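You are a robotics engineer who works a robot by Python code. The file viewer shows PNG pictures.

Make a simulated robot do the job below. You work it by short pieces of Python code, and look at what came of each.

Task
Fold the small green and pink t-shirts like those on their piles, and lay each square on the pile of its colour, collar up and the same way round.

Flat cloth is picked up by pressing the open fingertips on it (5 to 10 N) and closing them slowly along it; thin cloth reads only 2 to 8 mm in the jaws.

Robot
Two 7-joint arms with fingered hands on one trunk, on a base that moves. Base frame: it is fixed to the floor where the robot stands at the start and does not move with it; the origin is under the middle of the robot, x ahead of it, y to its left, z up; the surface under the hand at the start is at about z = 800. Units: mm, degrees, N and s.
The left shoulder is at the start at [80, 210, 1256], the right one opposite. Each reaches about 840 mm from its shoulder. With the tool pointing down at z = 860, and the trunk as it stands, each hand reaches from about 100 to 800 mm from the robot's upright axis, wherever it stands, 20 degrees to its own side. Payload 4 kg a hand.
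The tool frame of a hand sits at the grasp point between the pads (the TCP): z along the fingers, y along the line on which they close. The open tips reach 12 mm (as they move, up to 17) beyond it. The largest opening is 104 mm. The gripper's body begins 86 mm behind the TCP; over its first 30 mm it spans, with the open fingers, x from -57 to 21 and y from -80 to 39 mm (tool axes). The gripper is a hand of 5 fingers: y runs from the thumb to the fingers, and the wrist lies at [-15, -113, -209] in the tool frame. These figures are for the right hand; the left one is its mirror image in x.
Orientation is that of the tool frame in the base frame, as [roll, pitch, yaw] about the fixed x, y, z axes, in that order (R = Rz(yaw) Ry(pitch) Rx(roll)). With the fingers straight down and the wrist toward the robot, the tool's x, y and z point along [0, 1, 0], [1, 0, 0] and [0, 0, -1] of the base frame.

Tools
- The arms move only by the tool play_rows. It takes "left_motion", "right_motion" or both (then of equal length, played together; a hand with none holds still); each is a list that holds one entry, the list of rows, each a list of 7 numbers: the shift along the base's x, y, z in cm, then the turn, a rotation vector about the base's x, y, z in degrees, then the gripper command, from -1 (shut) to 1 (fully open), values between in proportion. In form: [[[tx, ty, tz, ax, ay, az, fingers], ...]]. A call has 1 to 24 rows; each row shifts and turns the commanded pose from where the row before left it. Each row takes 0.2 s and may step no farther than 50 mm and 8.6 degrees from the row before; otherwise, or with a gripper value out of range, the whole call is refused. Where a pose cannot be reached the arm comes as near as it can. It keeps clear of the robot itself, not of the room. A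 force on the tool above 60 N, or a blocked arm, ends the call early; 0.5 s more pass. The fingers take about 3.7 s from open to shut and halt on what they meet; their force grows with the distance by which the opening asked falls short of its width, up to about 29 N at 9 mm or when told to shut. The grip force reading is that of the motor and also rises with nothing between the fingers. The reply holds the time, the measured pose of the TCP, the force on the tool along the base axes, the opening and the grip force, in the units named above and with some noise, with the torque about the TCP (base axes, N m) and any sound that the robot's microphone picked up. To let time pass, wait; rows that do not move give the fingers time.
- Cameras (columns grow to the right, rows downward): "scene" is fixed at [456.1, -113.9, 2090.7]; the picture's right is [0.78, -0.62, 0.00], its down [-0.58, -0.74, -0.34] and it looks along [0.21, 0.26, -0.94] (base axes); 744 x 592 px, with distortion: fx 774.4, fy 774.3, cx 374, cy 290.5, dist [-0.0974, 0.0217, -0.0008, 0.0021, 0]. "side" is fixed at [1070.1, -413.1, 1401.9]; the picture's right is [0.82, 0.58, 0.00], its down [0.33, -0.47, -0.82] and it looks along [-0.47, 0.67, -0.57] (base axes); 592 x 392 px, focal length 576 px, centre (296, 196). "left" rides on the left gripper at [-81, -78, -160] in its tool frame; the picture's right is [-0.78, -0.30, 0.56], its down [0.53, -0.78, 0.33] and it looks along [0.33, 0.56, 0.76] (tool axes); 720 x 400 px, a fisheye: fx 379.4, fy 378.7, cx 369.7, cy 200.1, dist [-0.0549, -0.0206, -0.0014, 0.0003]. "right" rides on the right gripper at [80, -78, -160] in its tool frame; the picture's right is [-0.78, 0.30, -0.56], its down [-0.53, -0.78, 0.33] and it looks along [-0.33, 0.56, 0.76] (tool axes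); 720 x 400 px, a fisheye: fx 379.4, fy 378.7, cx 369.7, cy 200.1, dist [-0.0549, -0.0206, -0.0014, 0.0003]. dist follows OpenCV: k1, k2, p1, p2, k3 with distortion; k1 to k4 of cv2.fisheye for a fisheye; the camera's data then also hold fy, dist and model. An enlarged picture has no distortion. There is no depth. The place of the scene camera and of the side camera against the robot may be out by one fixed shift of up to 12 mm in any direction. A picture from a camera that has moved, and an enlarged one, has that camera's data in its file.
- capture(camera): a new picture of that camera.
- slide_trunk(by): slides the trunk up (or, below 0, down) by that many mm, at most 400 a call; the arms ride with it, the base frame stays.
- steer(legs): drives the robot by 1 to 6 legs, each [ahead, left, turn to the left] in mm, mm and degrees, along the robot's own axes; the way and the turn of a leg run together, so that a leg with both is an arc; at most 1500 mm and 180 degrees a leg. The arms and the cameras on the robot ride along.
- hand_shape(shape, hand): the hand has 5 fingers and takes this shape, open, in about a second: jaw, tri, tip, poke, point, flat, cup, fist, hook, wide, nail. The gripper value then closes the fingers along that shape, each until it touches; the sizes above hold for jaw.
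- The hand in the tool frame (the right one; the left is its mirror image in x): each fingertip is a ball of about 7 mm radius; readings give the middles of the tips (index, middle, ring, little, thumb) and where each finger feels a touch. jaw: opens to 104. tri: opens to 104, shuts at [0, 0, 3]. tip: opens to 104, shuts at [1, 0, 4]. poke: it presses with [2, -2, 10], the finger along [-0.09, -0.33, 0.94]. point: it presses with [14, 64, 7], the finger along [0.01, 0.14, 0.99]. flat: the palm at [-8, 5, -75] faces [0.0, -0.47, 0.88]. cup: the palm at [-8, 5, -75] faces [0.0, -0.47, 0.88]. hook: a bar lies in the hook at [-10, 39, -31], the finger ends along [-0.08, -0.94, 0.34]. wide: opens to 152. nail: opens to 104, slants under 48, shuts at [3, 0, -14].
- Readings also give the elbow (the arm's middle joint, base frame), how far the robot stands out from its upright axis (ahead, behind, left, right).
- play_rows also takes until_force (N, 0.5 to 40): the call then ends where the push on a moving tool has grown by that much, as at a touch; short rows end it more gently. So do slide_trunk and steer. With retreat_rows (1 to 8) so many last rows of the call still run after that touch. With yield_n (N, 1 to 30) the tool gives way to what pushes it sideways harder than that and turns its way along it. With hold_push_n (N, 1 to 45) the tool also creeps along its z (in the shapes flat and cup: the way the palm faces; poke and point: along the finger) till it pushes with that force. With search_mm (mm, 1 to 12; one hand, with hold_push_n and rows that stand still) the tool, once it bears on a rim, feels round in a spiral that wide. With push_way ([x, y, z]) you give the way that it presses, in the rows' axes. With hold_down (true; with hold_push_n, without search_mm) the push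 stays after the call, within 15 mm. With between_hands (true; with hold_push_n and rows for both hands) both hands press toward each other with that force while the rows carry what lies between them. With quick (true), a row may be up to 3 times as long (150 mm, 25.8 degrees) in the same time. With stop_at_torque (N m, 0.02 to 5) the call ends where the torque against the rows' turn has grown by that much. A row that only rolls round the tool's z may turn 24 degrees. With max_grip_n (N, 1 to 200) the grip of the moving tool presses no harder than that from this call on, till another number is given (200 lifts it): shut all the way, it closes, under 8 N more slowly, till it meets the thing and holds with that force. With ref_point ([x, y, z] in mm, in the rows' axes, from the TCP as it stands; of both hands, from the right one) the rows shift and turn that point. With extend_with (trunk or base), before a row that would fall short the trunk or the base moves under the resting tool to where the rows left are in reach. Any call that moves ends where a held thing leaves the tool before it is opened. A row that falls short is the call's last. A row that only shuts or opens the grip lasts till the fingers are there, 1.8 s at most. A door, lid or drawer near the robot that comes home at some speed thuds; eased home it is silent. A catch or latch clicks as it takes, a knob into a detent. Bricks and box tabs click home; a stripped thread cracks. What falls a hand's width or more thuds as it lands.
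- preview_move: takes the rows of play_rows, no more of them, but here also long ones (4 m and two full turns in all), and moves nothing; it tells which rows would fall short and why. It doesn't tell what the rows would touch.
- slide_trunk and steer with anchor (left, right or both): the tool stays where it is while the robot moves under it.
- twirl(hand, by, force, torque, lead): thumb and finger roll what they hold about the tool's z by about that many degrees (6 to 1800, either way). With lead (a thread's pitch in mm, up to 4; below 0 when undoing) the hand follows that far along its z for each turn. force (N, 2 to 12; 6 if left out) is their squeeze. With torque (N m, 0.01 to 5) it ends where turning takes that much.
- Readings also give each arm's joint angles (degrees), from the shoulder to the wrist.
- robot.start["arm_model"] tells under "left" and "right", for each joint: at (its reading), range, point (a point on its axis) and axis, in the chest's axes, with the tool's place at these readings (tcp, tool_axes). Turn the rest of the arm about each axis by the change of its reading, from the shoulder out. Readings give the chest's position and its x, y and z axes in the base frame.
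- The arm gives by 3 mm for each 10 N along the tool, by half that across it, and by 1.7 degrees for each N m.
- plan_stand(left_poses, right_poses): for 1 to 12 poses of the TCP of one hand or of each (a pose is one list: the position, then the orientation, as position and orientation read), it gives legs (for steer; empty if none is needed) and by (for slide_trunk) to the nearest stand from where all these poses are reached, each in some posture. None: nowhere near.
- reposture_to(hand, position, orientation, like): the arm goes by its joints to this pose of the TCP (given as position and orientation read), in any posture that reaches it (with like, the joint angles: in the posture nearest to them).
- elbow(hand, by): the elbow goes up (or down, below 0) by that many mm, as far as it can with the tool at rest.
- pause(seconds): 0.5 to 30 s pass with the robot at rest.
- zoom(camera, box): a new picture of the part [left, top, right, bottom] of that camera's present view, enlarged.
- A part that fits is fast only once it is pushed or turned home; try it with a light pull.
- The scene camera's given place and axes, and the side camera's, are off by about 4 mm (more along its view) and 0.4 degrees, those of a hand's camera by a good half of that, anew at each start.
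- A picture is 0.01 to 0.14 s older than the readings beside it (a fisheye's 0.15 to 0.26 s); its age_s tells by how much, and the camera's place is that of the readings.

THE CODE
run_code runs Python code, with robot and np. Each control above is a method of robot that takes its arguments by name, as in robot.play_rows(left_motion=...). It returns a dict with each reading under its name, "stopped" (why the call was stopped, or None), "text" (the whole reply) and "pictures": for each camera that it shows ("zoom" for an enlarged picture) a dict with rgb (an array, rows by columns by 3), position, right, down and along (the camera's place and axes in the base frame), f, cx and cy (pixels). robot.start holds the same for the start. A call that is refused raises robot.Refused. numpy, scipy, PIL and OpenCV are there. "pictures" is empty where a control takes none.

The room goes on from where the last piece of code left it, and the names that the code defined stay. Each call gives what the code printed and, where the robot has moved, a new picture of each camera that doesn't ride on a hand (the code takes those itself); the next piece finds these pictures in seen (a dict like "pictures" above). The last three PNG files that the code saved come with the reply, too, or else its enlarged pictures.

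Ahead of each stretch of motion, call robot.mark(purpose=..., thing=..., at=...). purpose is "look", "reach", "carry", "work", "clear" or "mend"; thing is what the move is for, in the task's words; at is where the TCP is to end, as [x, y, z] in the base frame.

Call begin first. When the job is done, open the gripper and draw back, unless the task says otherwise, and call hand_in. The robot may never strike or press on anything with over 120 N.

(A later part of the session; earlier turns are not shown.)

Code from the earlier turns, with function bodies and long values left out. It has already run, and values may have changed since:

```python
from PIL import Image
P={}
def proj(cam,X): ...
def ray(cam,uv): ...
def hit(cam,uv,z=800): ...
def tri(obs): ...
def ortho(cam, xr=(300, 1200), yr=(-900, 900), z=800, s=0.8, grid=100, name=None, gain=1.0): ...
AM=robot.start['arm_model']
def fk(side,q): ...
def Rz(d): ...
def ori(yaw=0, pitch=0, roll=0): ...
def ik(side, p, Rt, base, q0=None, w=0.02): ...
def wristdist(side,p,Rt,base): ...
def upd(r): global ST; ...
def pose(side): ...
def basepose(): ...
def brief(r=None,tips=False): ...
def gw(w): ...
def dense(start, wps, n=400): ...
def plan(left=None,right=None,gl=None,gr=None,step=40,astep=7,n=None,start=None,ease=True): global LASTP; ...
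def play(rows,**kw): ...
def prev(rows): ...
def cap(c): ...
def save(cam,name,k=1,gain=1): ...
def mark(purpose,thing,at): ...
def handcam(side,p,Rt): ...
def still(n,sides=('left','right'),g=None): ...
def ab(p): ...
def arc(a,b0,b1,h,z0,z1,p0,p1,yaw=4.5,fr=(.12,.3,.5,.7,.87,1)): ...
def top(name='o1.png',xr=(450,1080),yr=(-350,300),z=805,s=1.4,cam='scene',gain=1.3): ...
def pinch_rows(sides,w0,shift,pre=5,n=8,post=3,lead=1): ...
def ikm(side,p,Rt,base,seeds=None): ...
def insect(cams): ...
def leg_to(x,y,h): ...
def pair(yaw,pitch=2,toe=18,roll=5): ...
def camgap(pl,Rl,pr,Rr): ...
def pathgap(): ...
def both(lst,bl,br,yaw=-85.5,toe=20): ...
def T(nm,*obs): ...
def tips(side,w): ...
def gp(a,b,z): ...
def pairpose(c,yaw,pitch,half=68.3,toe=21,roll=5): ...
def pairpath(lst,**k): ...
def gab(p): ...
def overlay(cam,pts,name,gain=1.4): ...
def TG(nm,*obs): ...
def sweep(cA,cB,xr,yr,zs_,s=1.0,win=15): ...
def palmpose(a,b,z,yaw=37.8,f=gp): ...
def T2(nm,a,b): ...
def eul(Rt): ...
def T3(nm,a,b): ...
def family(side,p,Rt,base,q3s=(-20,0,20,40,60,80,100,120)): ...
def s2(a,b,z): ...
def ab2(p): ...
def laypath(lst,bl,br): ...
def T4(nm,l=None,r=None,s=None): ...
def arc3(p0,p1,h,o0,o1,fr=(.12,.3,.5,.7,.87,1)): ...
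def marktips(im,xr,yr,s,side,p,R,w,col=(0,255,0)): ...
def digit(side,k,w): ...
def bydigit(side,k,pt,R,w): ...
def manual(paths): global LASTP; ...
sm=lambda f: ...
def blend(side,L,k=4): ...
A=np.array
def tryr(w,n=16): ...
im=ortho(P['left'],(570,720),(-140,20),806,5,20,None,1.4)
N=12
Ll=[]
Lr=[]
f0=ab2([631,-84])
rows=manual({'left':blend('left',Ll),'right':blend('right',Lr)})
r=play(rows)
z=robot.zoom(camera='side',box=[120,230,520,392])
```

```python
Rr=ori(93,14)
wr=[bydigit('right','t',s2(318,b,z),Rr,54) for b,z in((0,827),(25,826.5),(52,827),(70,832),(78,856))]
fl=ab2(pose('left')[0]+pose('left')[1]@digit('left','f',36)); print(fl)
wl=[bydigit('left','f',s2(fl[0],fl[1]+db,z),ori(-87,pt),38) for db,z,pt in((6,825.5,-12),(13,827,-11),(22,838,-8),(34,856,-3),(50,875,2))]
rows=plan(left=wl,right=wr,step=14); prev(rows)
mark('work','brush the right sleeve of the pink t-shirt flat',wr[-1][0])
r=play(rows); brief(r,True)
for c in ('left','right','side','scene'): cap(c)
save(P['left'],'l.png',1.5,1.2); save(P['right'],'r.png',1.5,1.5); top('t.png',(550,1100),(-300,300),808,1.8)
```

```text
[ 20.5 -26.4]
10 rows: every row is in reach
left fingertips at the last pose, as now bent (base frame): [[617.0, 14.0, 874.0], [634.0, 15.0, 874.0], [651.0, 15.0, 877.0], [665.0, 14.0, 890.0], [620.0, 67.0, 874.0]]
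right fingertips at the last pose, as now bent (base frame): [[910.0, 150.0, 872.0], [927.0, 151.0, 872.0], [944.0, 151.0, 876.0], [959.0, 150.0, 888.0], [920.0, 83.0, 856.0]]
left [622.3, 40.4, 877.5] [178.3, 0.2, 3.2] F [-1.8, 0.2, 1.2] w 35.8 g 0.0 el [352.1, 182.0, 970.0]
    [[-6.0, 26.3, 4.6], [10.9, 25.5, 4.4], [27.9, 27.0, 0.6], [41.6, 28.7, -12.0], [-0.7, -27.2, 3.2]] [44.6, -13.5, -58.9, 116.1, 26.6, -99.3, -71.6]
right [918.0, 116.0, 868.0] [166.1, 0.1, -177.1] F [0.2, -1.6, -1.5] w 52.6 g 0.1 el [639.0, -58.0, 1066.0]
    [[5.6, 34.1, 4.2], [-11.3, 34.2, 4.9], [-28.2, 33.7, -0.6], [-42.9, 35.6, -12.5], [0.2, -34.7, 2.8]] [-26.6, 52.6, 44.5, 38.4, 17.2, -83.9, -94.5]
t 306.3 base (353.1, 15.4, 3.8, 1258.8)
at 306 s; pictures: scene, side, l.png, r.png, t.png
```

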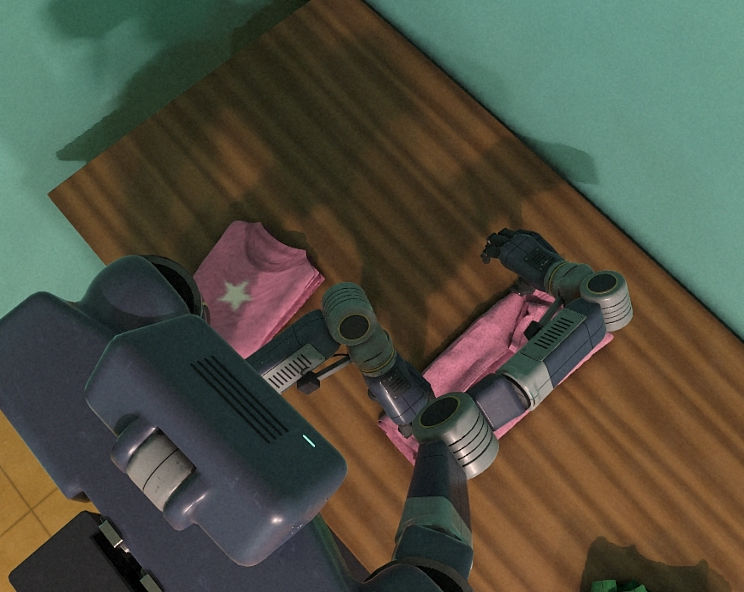

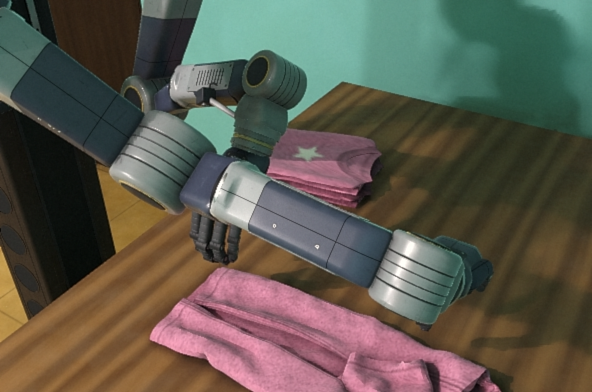

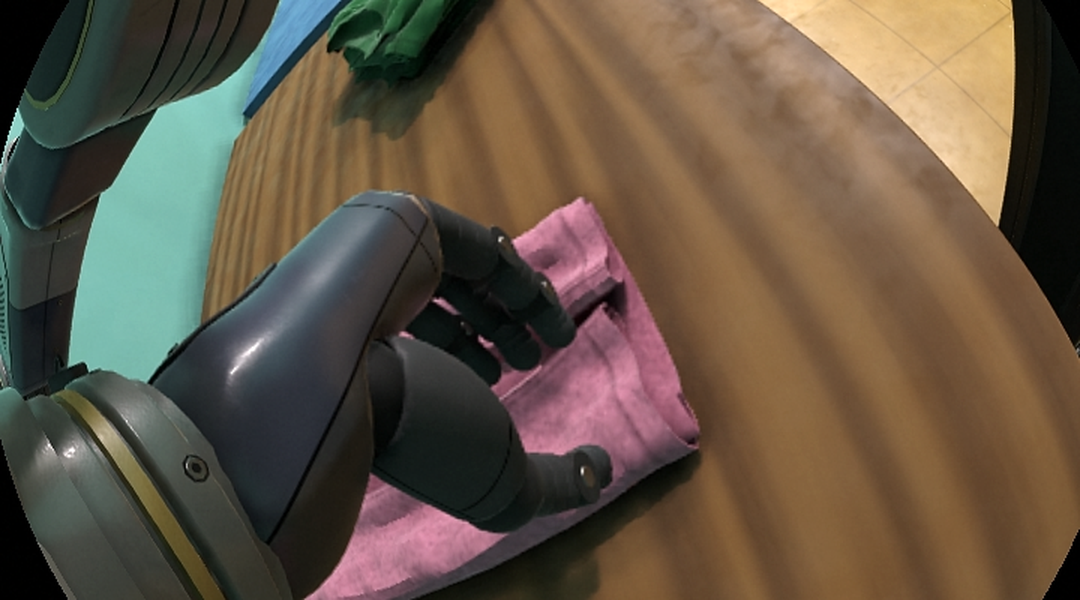

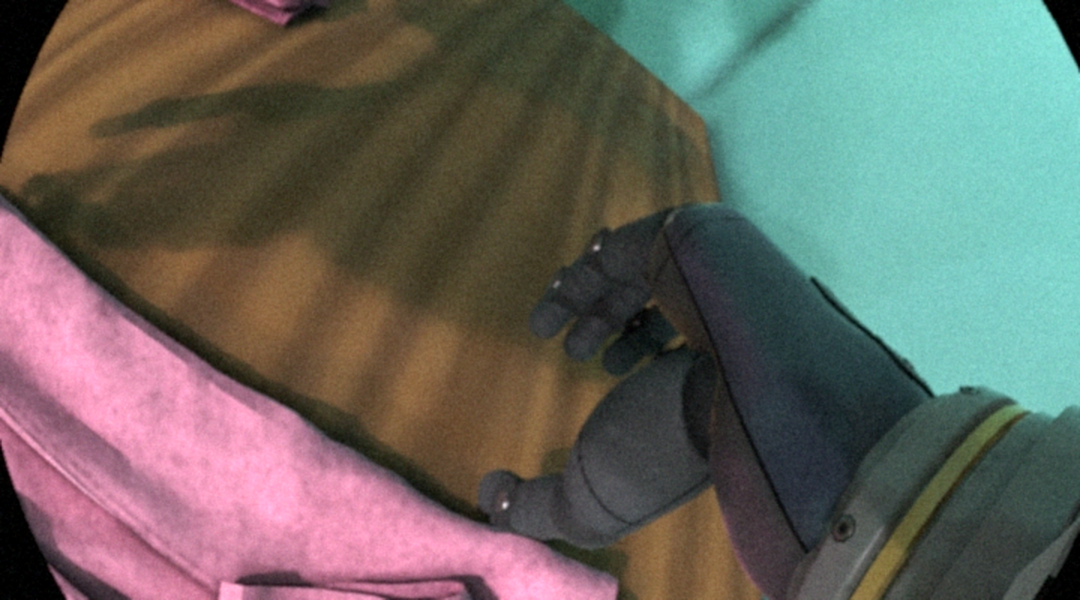

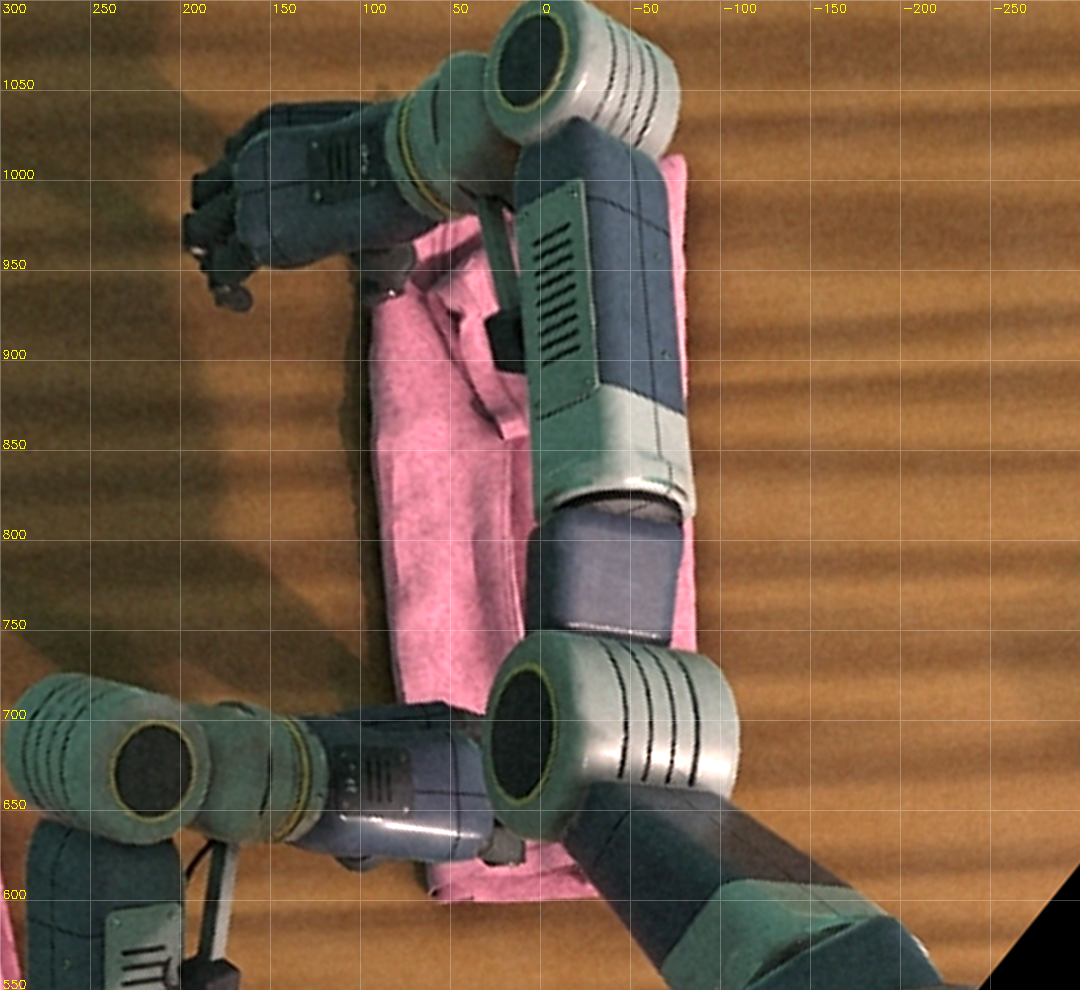

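```python
z=robot.zoom(camera='scene',box=[190,210,340,370]); zc=z['pictures']['zoom']; Image.fromarray(np.clip(zc['rgb']*1.4,0,255).astype(np.uint8)).save('t.png')
z=robot.zoom(camera='side',box=[290,120,400,220]); zs=z['pictures']['zoom']; Image.fromarray(np.clip(zs['rgb']*1.3,0,255).astype(np.uint8)).save('s.png')
im=ortho(P['left'],(570,760),(-130,90),808,4,20,None,1.3); Image.fromarray(im).save('l.png')
```

```text
at 306 s; pictures: t.png, s.png, l.png
```

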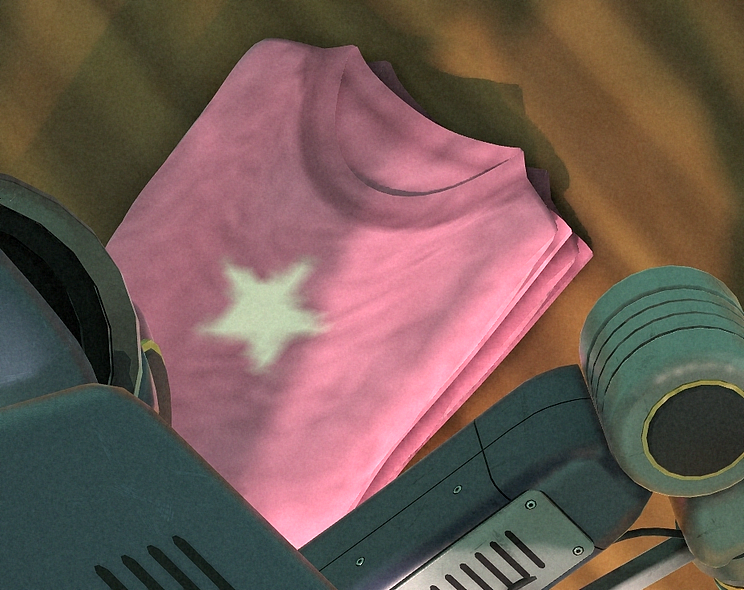

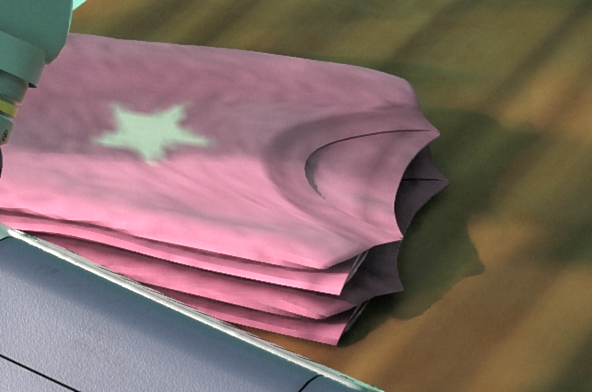

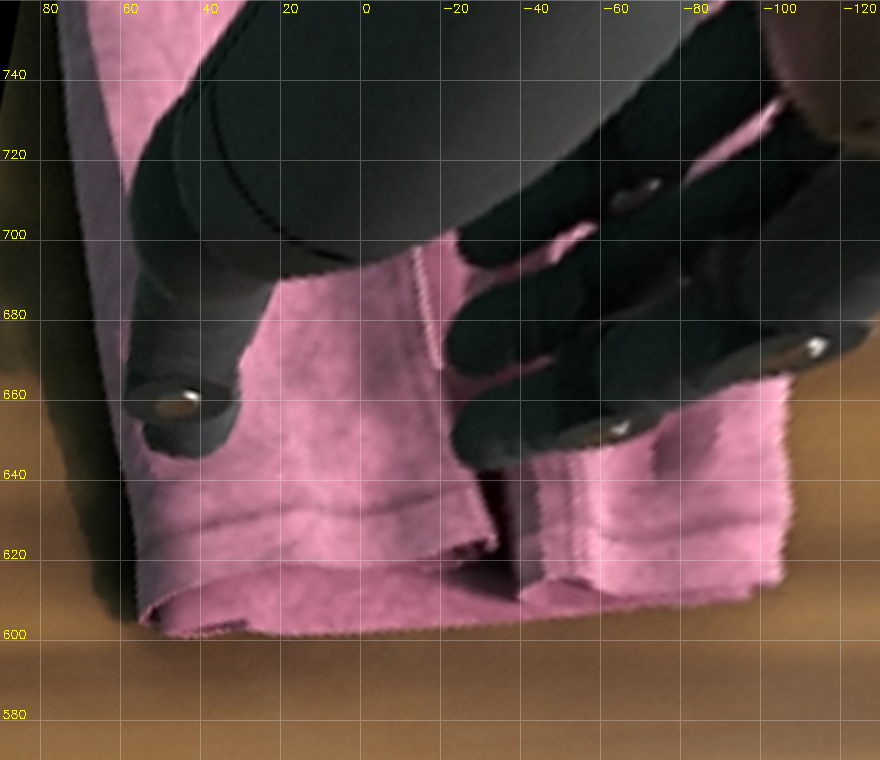

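```python
O3=A([606,-22.]);h3=3.3;U3=A([np.cos(np.radians(h3)),np.sin(np.radians(h3))]);V3=A([-U3[1],U3[0]])
def s3(a,b,z): return A([*(O3+a*U3+b*V3),z])
def ab3(p): d=np.asarray(p)[:2]-O3; return A([d@U3,d@V3])
K=dict(half=53,toe=27,roll=8)
(pl,Rl),(pr,Rr)=pairpose(s3(19,0,822),h3,0,**K); print(camgap(pl,Rl,pr,Rr)); print(np.round(pl+tips('left',46)@Rl.T)); print(np.round(pr+tips('right',46)@Rr.T))
for bx in (353,320,290,260):
    b=(bx,15.4-(353-bx)*.066,3.8,1258)
    for nm,c,pt in (('hover',s3(19,0,870),0),('grasp',s3(19,0,815),0),('up',s3(120,0,950),-5),('top',s3(210,0,975),-8),('end',s3(370,0,850),-10),('sweep',s3(445,0,845),14)):
        (pl,Rl),(pr,Rr)=pairpose(c,h3,pt,**K)
        a=ikm('left',pl,Rl,b,[AM['left']['at']]);c_=ikm('right',pr,Rr,b,[AM['right']['at']])
        print(bx,nm,round(a[1]),a[0].round(),a[2].round(),'|',round(c_[1]),c_[0].round(),c_[2].round())
```

```text
77.29409569330241
[[647.  14. 819.]
 [654.  29. 817.]
 [661.  44. 818.]
 [670.  59. 828.]
 [594.  44. 819.]]
[[651. -53. 819.]
 [659. -67. 817.]
 [669. -81. 818.]
 [679. -95. 828.]
 [601. -89. 819.]]
353 hover 0 [  55.   42. -134.  125.   -1.  -69.   69.] [ 518.  416. 1045.] | 0 [-37. -38.  16. 131.  18. -58.  -1.] [ 293. -315. 1033.]
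353 grasp 0 [  58.   40. -140.  115.   -7.  -60.   73.] [ 508.  417. 1040.] | 0 [-38. -39.  14. 121.  18. -46.  -2.] [ 294. -321. 1036.]
353 up 0 [ 38.  38. -85. 118.  30. -83.  40.] [ 544.  367. 1022.] | 0 [ -56.    8.   55.  124.   16. -102.  -16.] [ 449. -157.  959.]
353 top 0 [ 26.  50. -69. 100.  45. -81.  34.] [ 607.  359. 1063.] | 0 [ -45.   38.   57.  105.   -6. -109.  -36.] [ 553.  -45. 1017.]
353 end 0 [  5.  56. -58.  42.  56. -55.   3.] [ 659.  283. 1085.] | 0 [-22.  52.  54.  49. -12. -74. -42.] [ 648.  -75. 1065.]
353 sweep 0 [  5.  55. -64.  38.  49. -27.   2.] [ 656.  283. 1080.] | 0 [-22.  49.  54.  45.   5. -50. -60.] [ 638.  -82. 1052.]
320 hover 0 [  56.   40. -126.  121.    5.  -67.   60.] [ 474.  410. 1036.] | 0 [-38. -29.  21. 127.  21. -63.  -4.] [ 289. -296. 1006.]
320 grasp 0 [  59.   38. -133.  112.   -1.  -57.   63.] [ 464.  410. 1032.] | 0 [-39. -31.  19. 118.  21. -52.  -6.] [ 284. -304. 1012.]
320 up 0 [ 35.  41. -79. 112.  33. -81.  37.] [ 527.  363. 1030.] | 0 [ -58.   20.   63.  118.    7. -104.  -27.] [ 445. -100.  974.]
320 top 0 [ 24.  53. -66.  92.  47. -79.  30.] [ 588.  352. 1073.] | 0 [ -41.   43.   55.   97.   -8. -106.  -37.] [ 543.  -43. 1031.]
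320 end 0 [ -2.  62. -51.  26.  60. -53.  -7.] [ 646.  249. 1107.] | 0 [-16.  58.  53.  35. -16. -68. -40.] [ 645.  -93. 1091.]
320 sweep 0 [ -4.  60. -53.  21.  61. -25. -18.] [ 640.  241. 1097.] | 0 [-15.  56.  54.  31.   0. -44. -61.] [ 639.  -99. 1081.]
290 hover 0 [  56.   38. -119.  117.   10.  -65.   52.] [ 439.  399. 1027.] | 0 [-40. -22.  26. 123.  23. -68.  -7.] [ 286. -277.  987.]
290 grasp 0 [  59.   36. -126.  109.    5.  -55.   55.] [ 429.  399. 1024.] | 0 [-40. -25.  23. 114.  23. -56.  -9.] [ 277. -287.  993.]
290 up 0 [ 32.  44. -76. 106.  37. -79.  35.] [ 512.  359. 1039.] | 0 [ -53.   27.   62.  112.    2. -103.  -33.] [442. -77. 987.]
290 top 0 [ 21.  56. -64.  85.  49. -77.  26.] [ 571.  343. 1083.] | 0 [ -37.   47.   53.   90.  -10. -103.  -38.] [ 534.  -44. 1044.]
290 end 4 [-11.  70. -42.   4.  63. -48. -20.] [ 633.  204. 1141.] | 0 [ -8.  66.  52.  16. -20. -60. -38.] [ 645. -125. 1125.]
290 sweep 10 [-11.  65. -38.   4.  69. -22. -38.] [ 623.  202. 1120.] | 0 [ -5.  64.  59.   9. -10. -33. -61.] [ 646. -136. 1120.]
260 hover 0 [  54.   35. -110.  113.   15.  -65.   44.] [ 408.  384. 1017.] | 0 [-43. -15.  32. 119.  23. -71. -10.] [ 284. -257.  972.]
260 grasp 0 [  57.   34. -118.  105.   10.  -55.   46.] [ 397.  385. 1015.] | 0 [-42. -18.  29. 110.  24. -59. -12.] [ 272. -269.  978.]
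260 up 0 [ 29.  47. -72. 100.  39. -77.  32.] [ 497.  354. 1048.] | 0 [ -48.   33.   59.  105.   -1. -102.  -35.] [ 437.  -65. 1000.]
260 top 0 [ 18.  58. -62.  77.  51. -74.  22.] [ 554.  332. 1094.] | 0 [-33.  51.  52.  82. -12. -99. -38.] [ 524.  -47. 1059.]
260 end 25 [-11.  70. -42.   4.  63. -45. -20.] [ 603.  203. 1142.] | 14 [ -3.  70.  52.   4. -23. -52. -35.] [ 629. -148. 1145.]
260 sweep 34 [-11.  66. -38.   4.  69. -20. -38.] [ 594.  201. 1121.] | 21 [ -3.  66.  60.   4. -12. -28. -60.] [ 621. -145. 1128.]
at 306 s; pictures: none, as the robot has not moved
```

```python
(pl,Rl),(pr,Rr)=pairpose(s3(19,0,868),h3,0,**K)
wl=[(A([622,62,892.]),ori(-72,0,-2)),(A([622,62,892.]),ori(-45,0,-6)),(pl,Rl)]
wr=[(A([860,20,905.]),ori(78,6,0)),(A([735,-85,905.]),ori(50,2,4)),(pr,Rr)]
fold=[(s3(38,0,813),h3,0),(s3(55,0,880),h3,-2),(s3(120,0,945),h3,-5),(s3(210,0,965),h3,-8),(s3(305,0,925),h3,-11),(s3(370,0,850),h3,-12),(s3(445,0,848),h3,14)]
pp=pairpath(fold,**K)
rows=plan(left=wl+pp['left'],right=wr+pp['right'],step=45,ease=False); prev(rows); print(pathgap())
rows=plan(left=wl,right=wr,gl=gw(46),gr=gw(46),step=36,astep=6); prev(rows); print(pathgap(),np.linalg.norm(LASTP['left'][0]-LASTP['right'][0],axis=1).round())
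```

```text
29 rows: every row is in reach
left fingertips at the last pose, as now bent (base frame): [[1068.0, 40.0, 850.0], [1075.0, 56.0, 850.0], [1083.0, 71.0, 852.0], [1088.0, 84.0, 865.0], [1023.0, 67.0, 839.0]]
right fingertips at the last pose, as now bent (base frame): [[1079.0, -26.0, 852.0], [1088.0, -41.0, 851.0], [1096.0, -56.0, 855.0], [1104.0, -69.0, 866.0], [1024.0, -66.0, 837.0]]
77.0739806305599
14 rows: every row is in reach
left fingertips at the last pose, as now bent (base frame): [[643.0, 16.0, 865.0], [650.0, 31.0, 863.0], [657.0, 46.0, 863.0], [666.0, 60.0, 874.0], [597.0, 42.0, 865.0]]
right fingertips at the last pose, as now bent (base frame): [[654.0, -51.0, 865.0], [663.0, -66.0, 862.0], [671.0, -81.0, 864.0], [681.0, -94.0, 874.0], [598.0, -91.0, 865.0]]
77.29409569330241 [305. 296. 279. 261. 246. 232. 219. 210. 202. 192. 176. 157. 135. 116.
 106.]
at 306 s; pictures: scene, side
```

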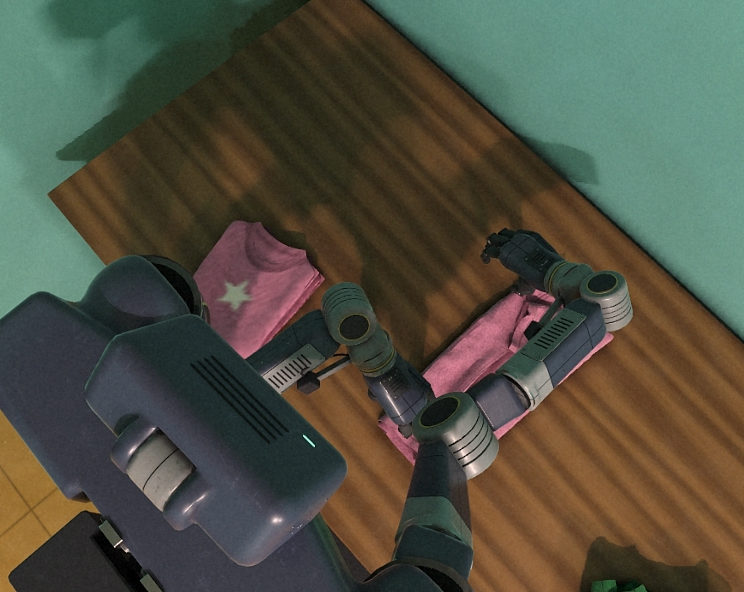

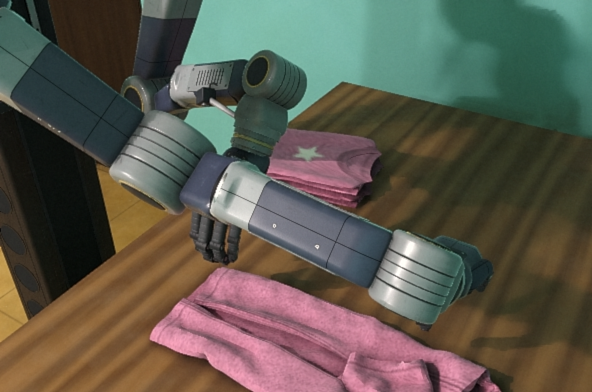

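```python
mark('reach','pink t-shirt: hem corners',pl)
r=play(rows); brief(r,True)
for c in ('left','right','side','scene'): cap(c)
(ql,Ql),(qr,Qr)=pairpose(s3(19,0,820),h3,0,**K)
xr,yr=(560,760),(-130,90)
for s,q,Q,g in(('left',ql,Ql,1.3),('right',qr,Qr,1.7)):
    im=ortho(P[s],xr,yr,808,4,20,None,g)
    marktips(im,xr,yr,4,'left',ql,Ql,46);marktips(im,xr,yr,4,'right',qr,Qr,46); Image.fromarray(im).save(s[0]+'.png')
top('t.png',(550,1100),(-300,300),808,1.8)
```

```text
left [621.0, 31.9, 868.1] [-180.0, 7.8, 66.2] F [-1.5, 0.3, -0.1] w 43.8 g 0.1 el [239.0, 155.0, 1028.0]
    [[-5.4, 30.0, 4.3], [11.6, 30.5, 3.5], [27.4, 31.0, -0.3], [41.6, 33.0, -12.2], [0.5, -30.4, 3.3]] [23.0, -37.3, -45.2, 124.0, -8.4, -61.3, -16.0]
right [628.2, -74.3, 867.4] [179.8, -8.2, 120.2] F [-0.4, -0.7, 1.3] w 46.7 g 0.0 el [306.0, -340.0, 1042.0]
    [[5.3, 29.0, 4.1], [-11.2, 30.2, 4.4], [-28.6, 30.5, -0.3], [-43.0, 33.1, -12.5], [-0.3, -31.2, 1.8]] [-44.4, -40.5, 19.7, 130.8, 17.9, -54.4, 4.8]
t 310.2 base (353.1, 15.4, 3.8, 1258.2)
at 310 s; pictures: scene, side, l.png, r.png, t.png
```

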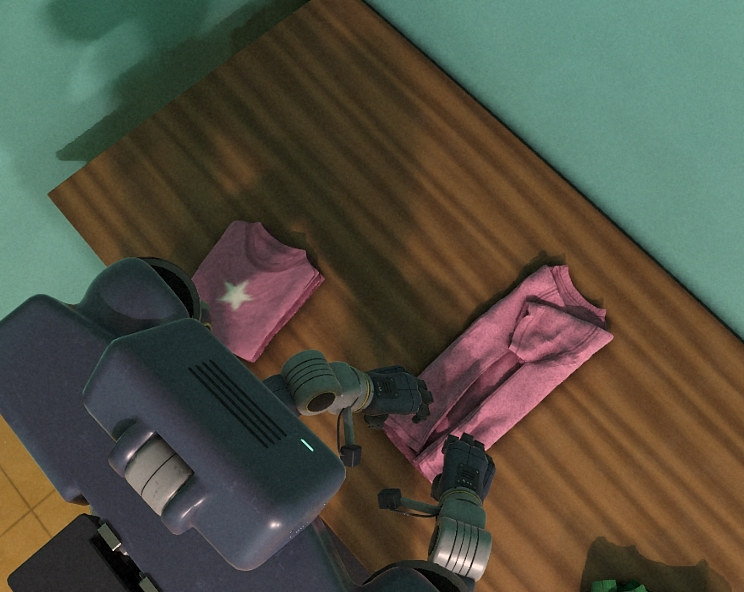

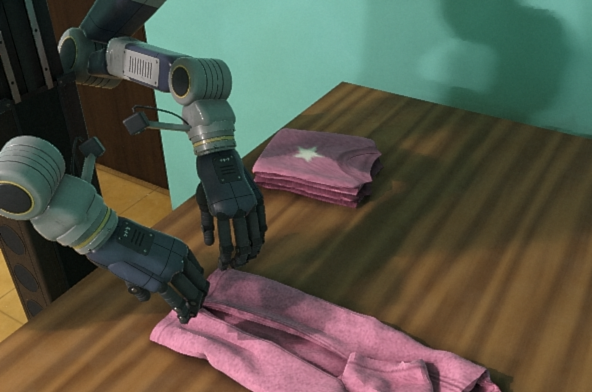

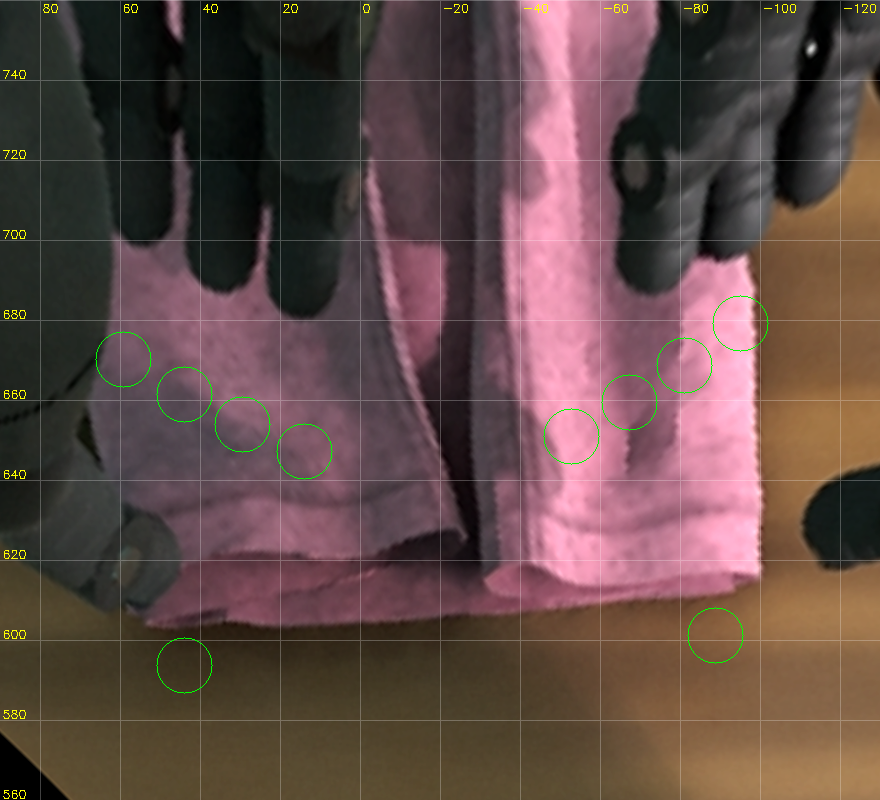

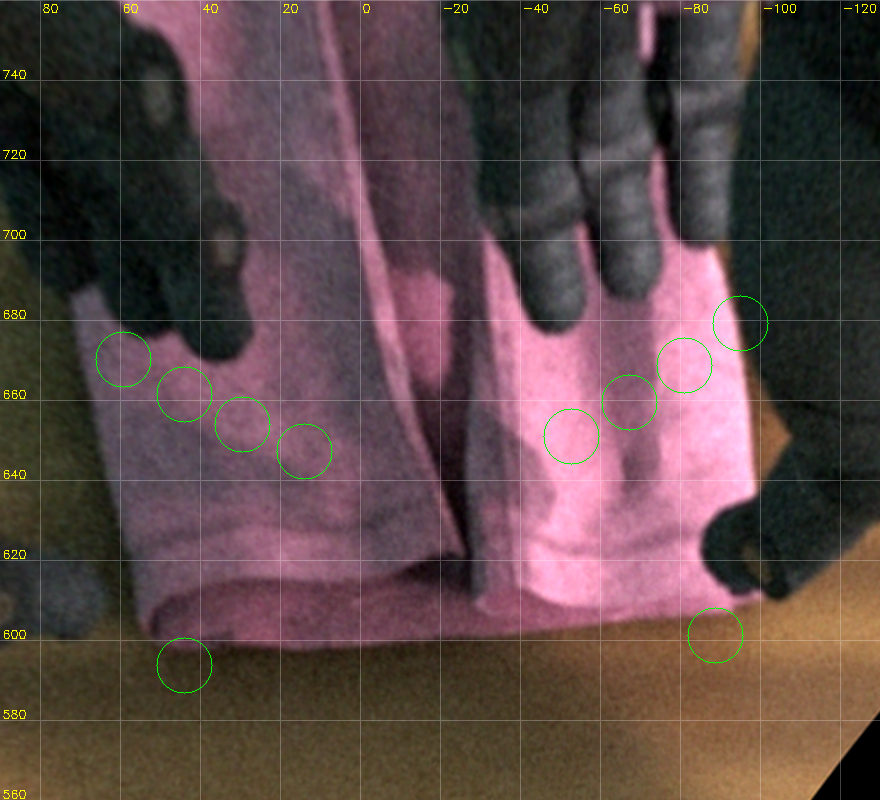

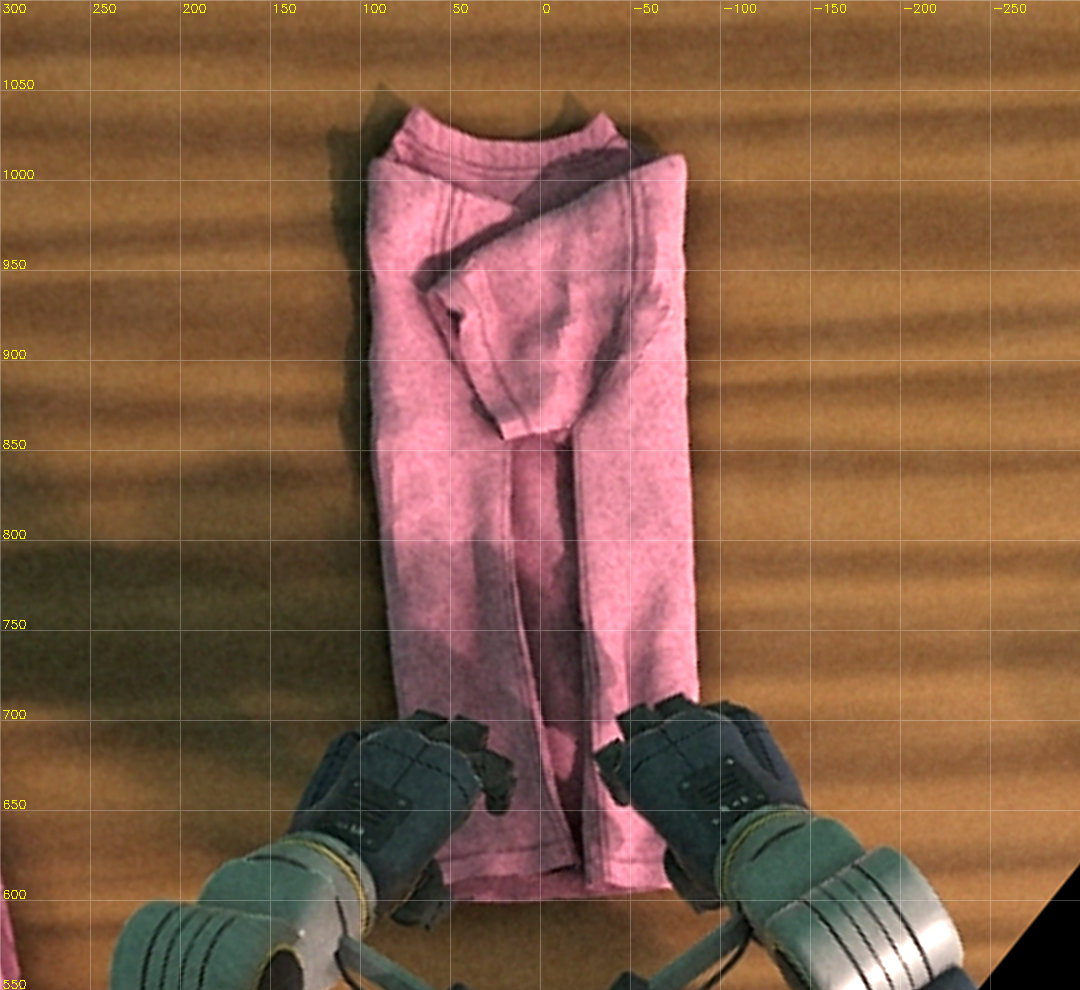

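```python
pp=pairpath([(s3(21.5,0,823),h3,5)],**K)
rows=plan(**pp,step=20); prev(rows)
mark('reach','pink t-shirt: hem corners',pp['left'][0][0])
r=play(rows); brief(r)
sh=A([*U3,0])
mark('work','pinch the hem of the pink t-shirt',pp['left'][0][0]+21*sh)
r=play(pinch_rows(['left','right'],46,21*sh,pre=6,n=9),hold_push_n=7,max_grip_n=18); brief(r,True)
for c in ('left','right','scene'): cap(c)
save(P['left'],'l.png',1.5,1.2); save(P['right'],'r.png',1.5,1.6); top('t.png',(550,1100),(-300,300),808,1.8)
print(ab3(pose('left')[0]),ab3(pose('right')[0]))
```

```text
4 rows: every row is in reach
left fingertips at the last pose, as now bent (base frame): [[650.0, 14.0, 822.0], [657.0, 30.0, 820.0], [665.0, 45.0, 823.0], [672.0, 59.0, 833.0], [597.0, 45.0, 817.0]]
right fingertips at the last pose, as now bent (base frame): [[653.0, -52.0, 822.0], [662.0, -67.0, 821.0], [670.0, -82.0, 823.0], [680.0, -95.0, 834.0], [604.0, -89.0, 819.0]]
left [624.6, 32.2, 822.3] [175.5, 5.9, 65.5] F [-1.1, 1.0, 0.2] w 43.8 g 0.0 el [225.0, 168.0, 1035.9]
right [630.3, -73.2, 823.0] [175.4, -5.4, 120.9] F [-0.8, -0.1, 0.5] w 46.7 g 0.0 el [292.0, -342.0, 1053.0]
t 311.4 base (353.1, 15.4, 3.8, 1258.2)
left [644.8, 30.3, 813.6] [175.0, 5.9, 65.5] F [-3.4, -3.2, 7.8] w 11.5 g 17.9 el [245.0, 171.0, 1019.0]
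    [[-5.5, 14.0, 4.2], [10.6, 11.6, 3.1], [27.9, 9.4, 0.4], [42.7, 9.6, -13.3], [-2.3, -5.3, 0.7]] [18.9, -34.3, -37.9, 112.5, -1.9, -45.5, -19.0]
right [650.2, -68.7, 813.4] [174.9, -5.6, 121.1] F [-1.8, 1.1, 7.0] w 12.6 g 18.6 el [309.0, -334.0, 1036.0]
    [[6.2, 14.6, 4.0], [-10.6, 12.1, 2.7], [-28.2, 8.6, 0.1], [-43.1, 10.4, -11.4], [1.5, -4.7, -0.2]] [-43.7, -38.7, 16.0, 118.6, 13.7, -38.9, 2.9]
t 315.3 base (353.1, 15.4, 3.8, 1258.2)
[41.7 50. ] [ 41.4 -49.2]
at 315 s; pictures: scene, side, l.png, r.png, t.png
```

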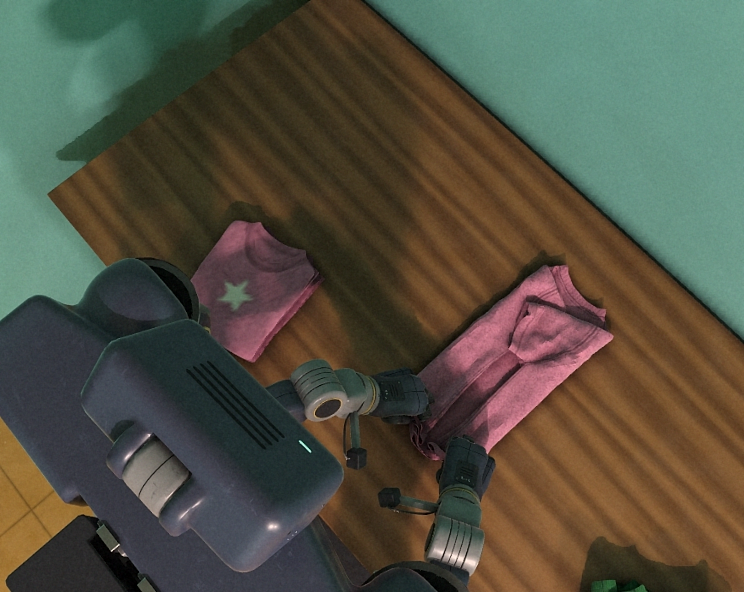

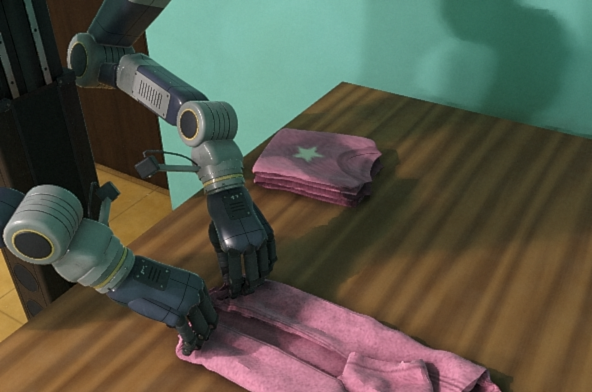

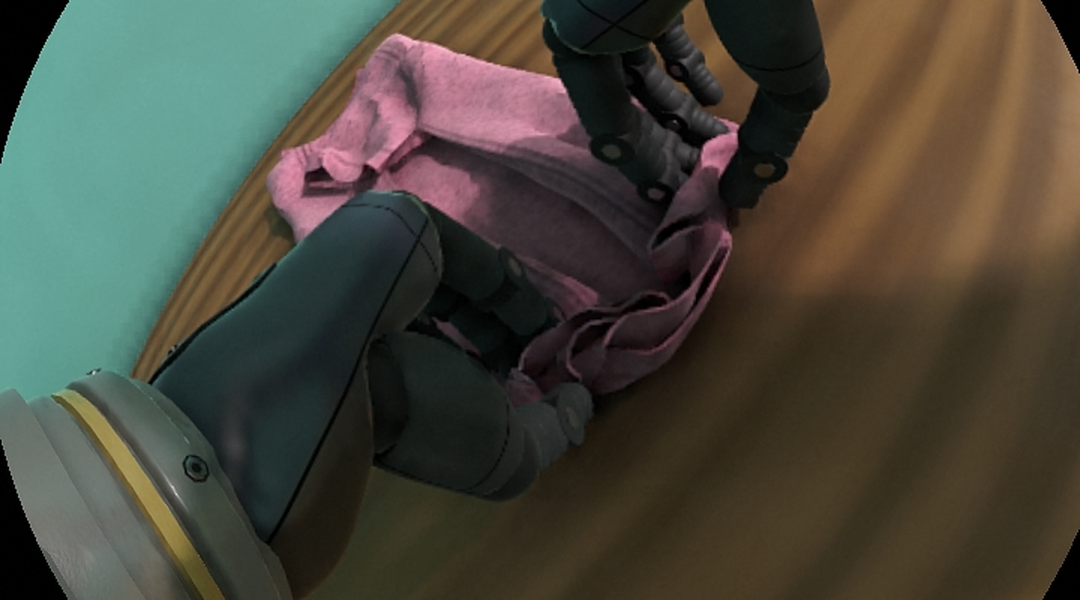

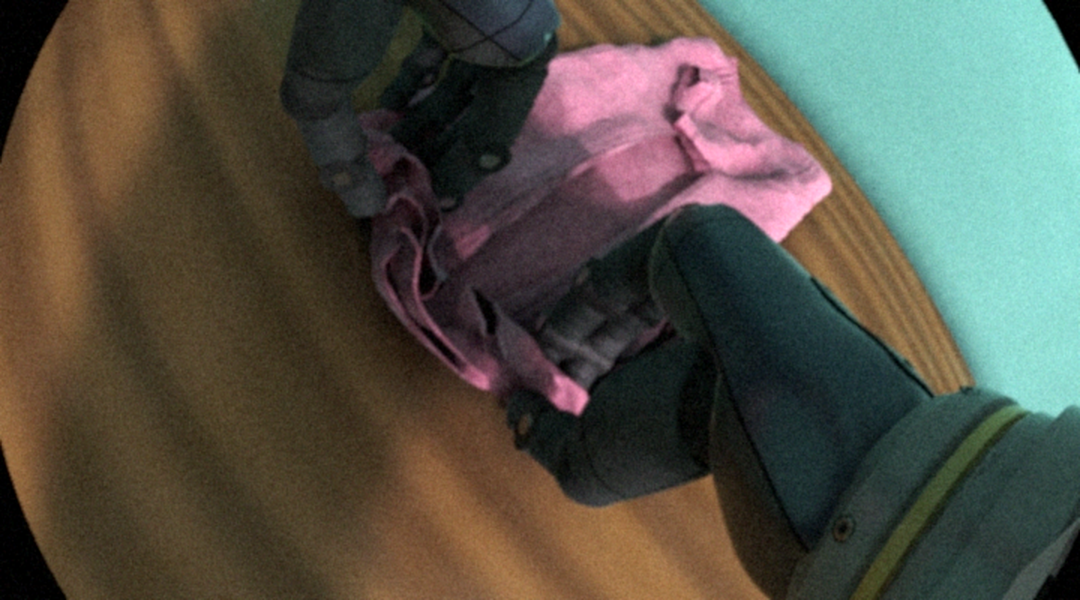

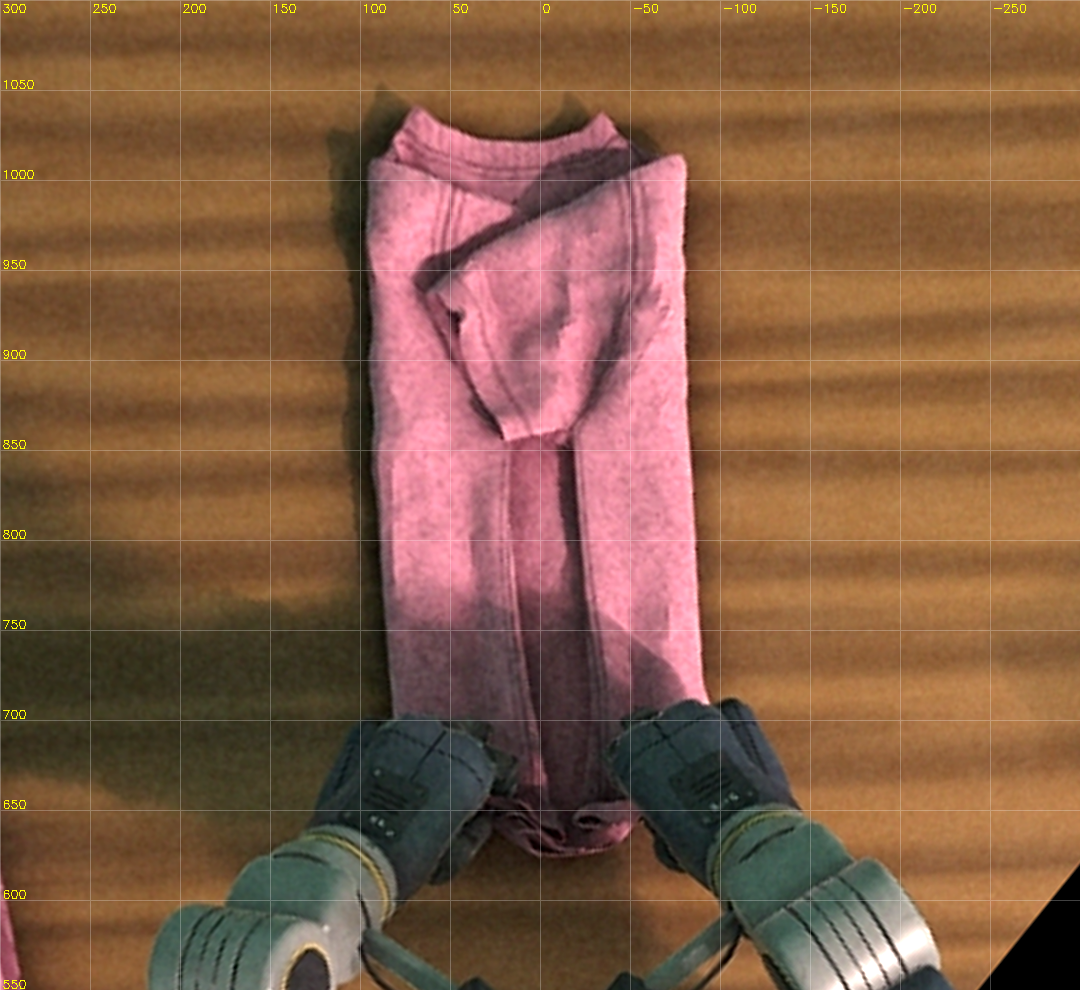

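```python
K2=dict(half=57,toe=25,roll=8)
fold=[(s3(47,0,845),h3,4),(s3(66,0,882),h3,2),(s3(122,0,940),h3,-3),(s3(210,0,962),h3,-10),(s3(305,0,932),h3,-17),(s3(355,0,885),h3,-21),(s3(374,0,855),h3,-22)]
W=[pairpose(c,y,p,half=hf,toe=to,roll=8) for (c,y,p),hf,to in zip(fold,(53,54,56,57,57,57,57),(27,27,26,25,25,25,25))]
rows=plan(left=[a for a,b in W],right=[b for a,b in W],step=28); prev(rows); print(pathgap())
mark('work','fold the pink t-shirt in half, hem to shoulders',W[-1][0][0])
r=play(rows); brief(r,True)
for c in ('left','right','side','scene'): cap(c)
save(P['left'],'l.png',1.5,1.2); save(P['right'],'r.png',1.5,1.5); top('t.png',(700,1150),(-250,250),812,2)
```

```text
18 rows: every row is in reach
left fingertips at the last pose, as now bent (base frame): [[986.0, 46.0, 845.0], [989.0, 63.0, 842.0], [993.0, 80.0, 840.0], [1003.0, 95.0, 847.0], [972.0, 58.0, 854.0]]
right fingertips at the last pose, as now bent (base frame): [[991.0, -47.0, 844.0], [996.0, -63.0, 841.0], [1001.0, -80.0, 840.0], [1013.0, -92.0, 846.0], [979.0, -60.0, 853.0]]
73.17627728251567
left [979.4, 57.7, 851.3] [-158.8, 16.3, 73.3] F [-1.4, -1.4, -0.3] w 3.4 g 8.3 el [684.0, 225.0, 1119.0]
    [[-6.8, 10.4, 4.6], [11.0, 8.8, 3.7], [27.8, 3.9, 1.6], [43.7, 4.5, -12.9], [-2.0, -6.8, 1.6]] [-8.1, 65.4, -37.3, 16.2, 52.5, -64.0, -6.6]
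right [985.3, -58.9, 850.8] [-158.5, -16.2, 113.8] F [-2.6, 2.3, -1.1] w 4.0 g 17.4 el [688.0, -117.0, 1092.0]
    [[6.7, 11.7, 5.2], [-10.4, 10.0, 4.4], [-26.9, 4.0, -0.9], [-42.8, 6.5, -12.0], [3.1, -5.4, 2.0]] [-9.5, 59.3, 36.6, 29.2, -9.4, -77.3, -28.6]
t 319.5 base (353.1, 15.4, 3.8, 1258.8)
at 320 s; pictures: scene, side, l.png, r.png, t.png
```

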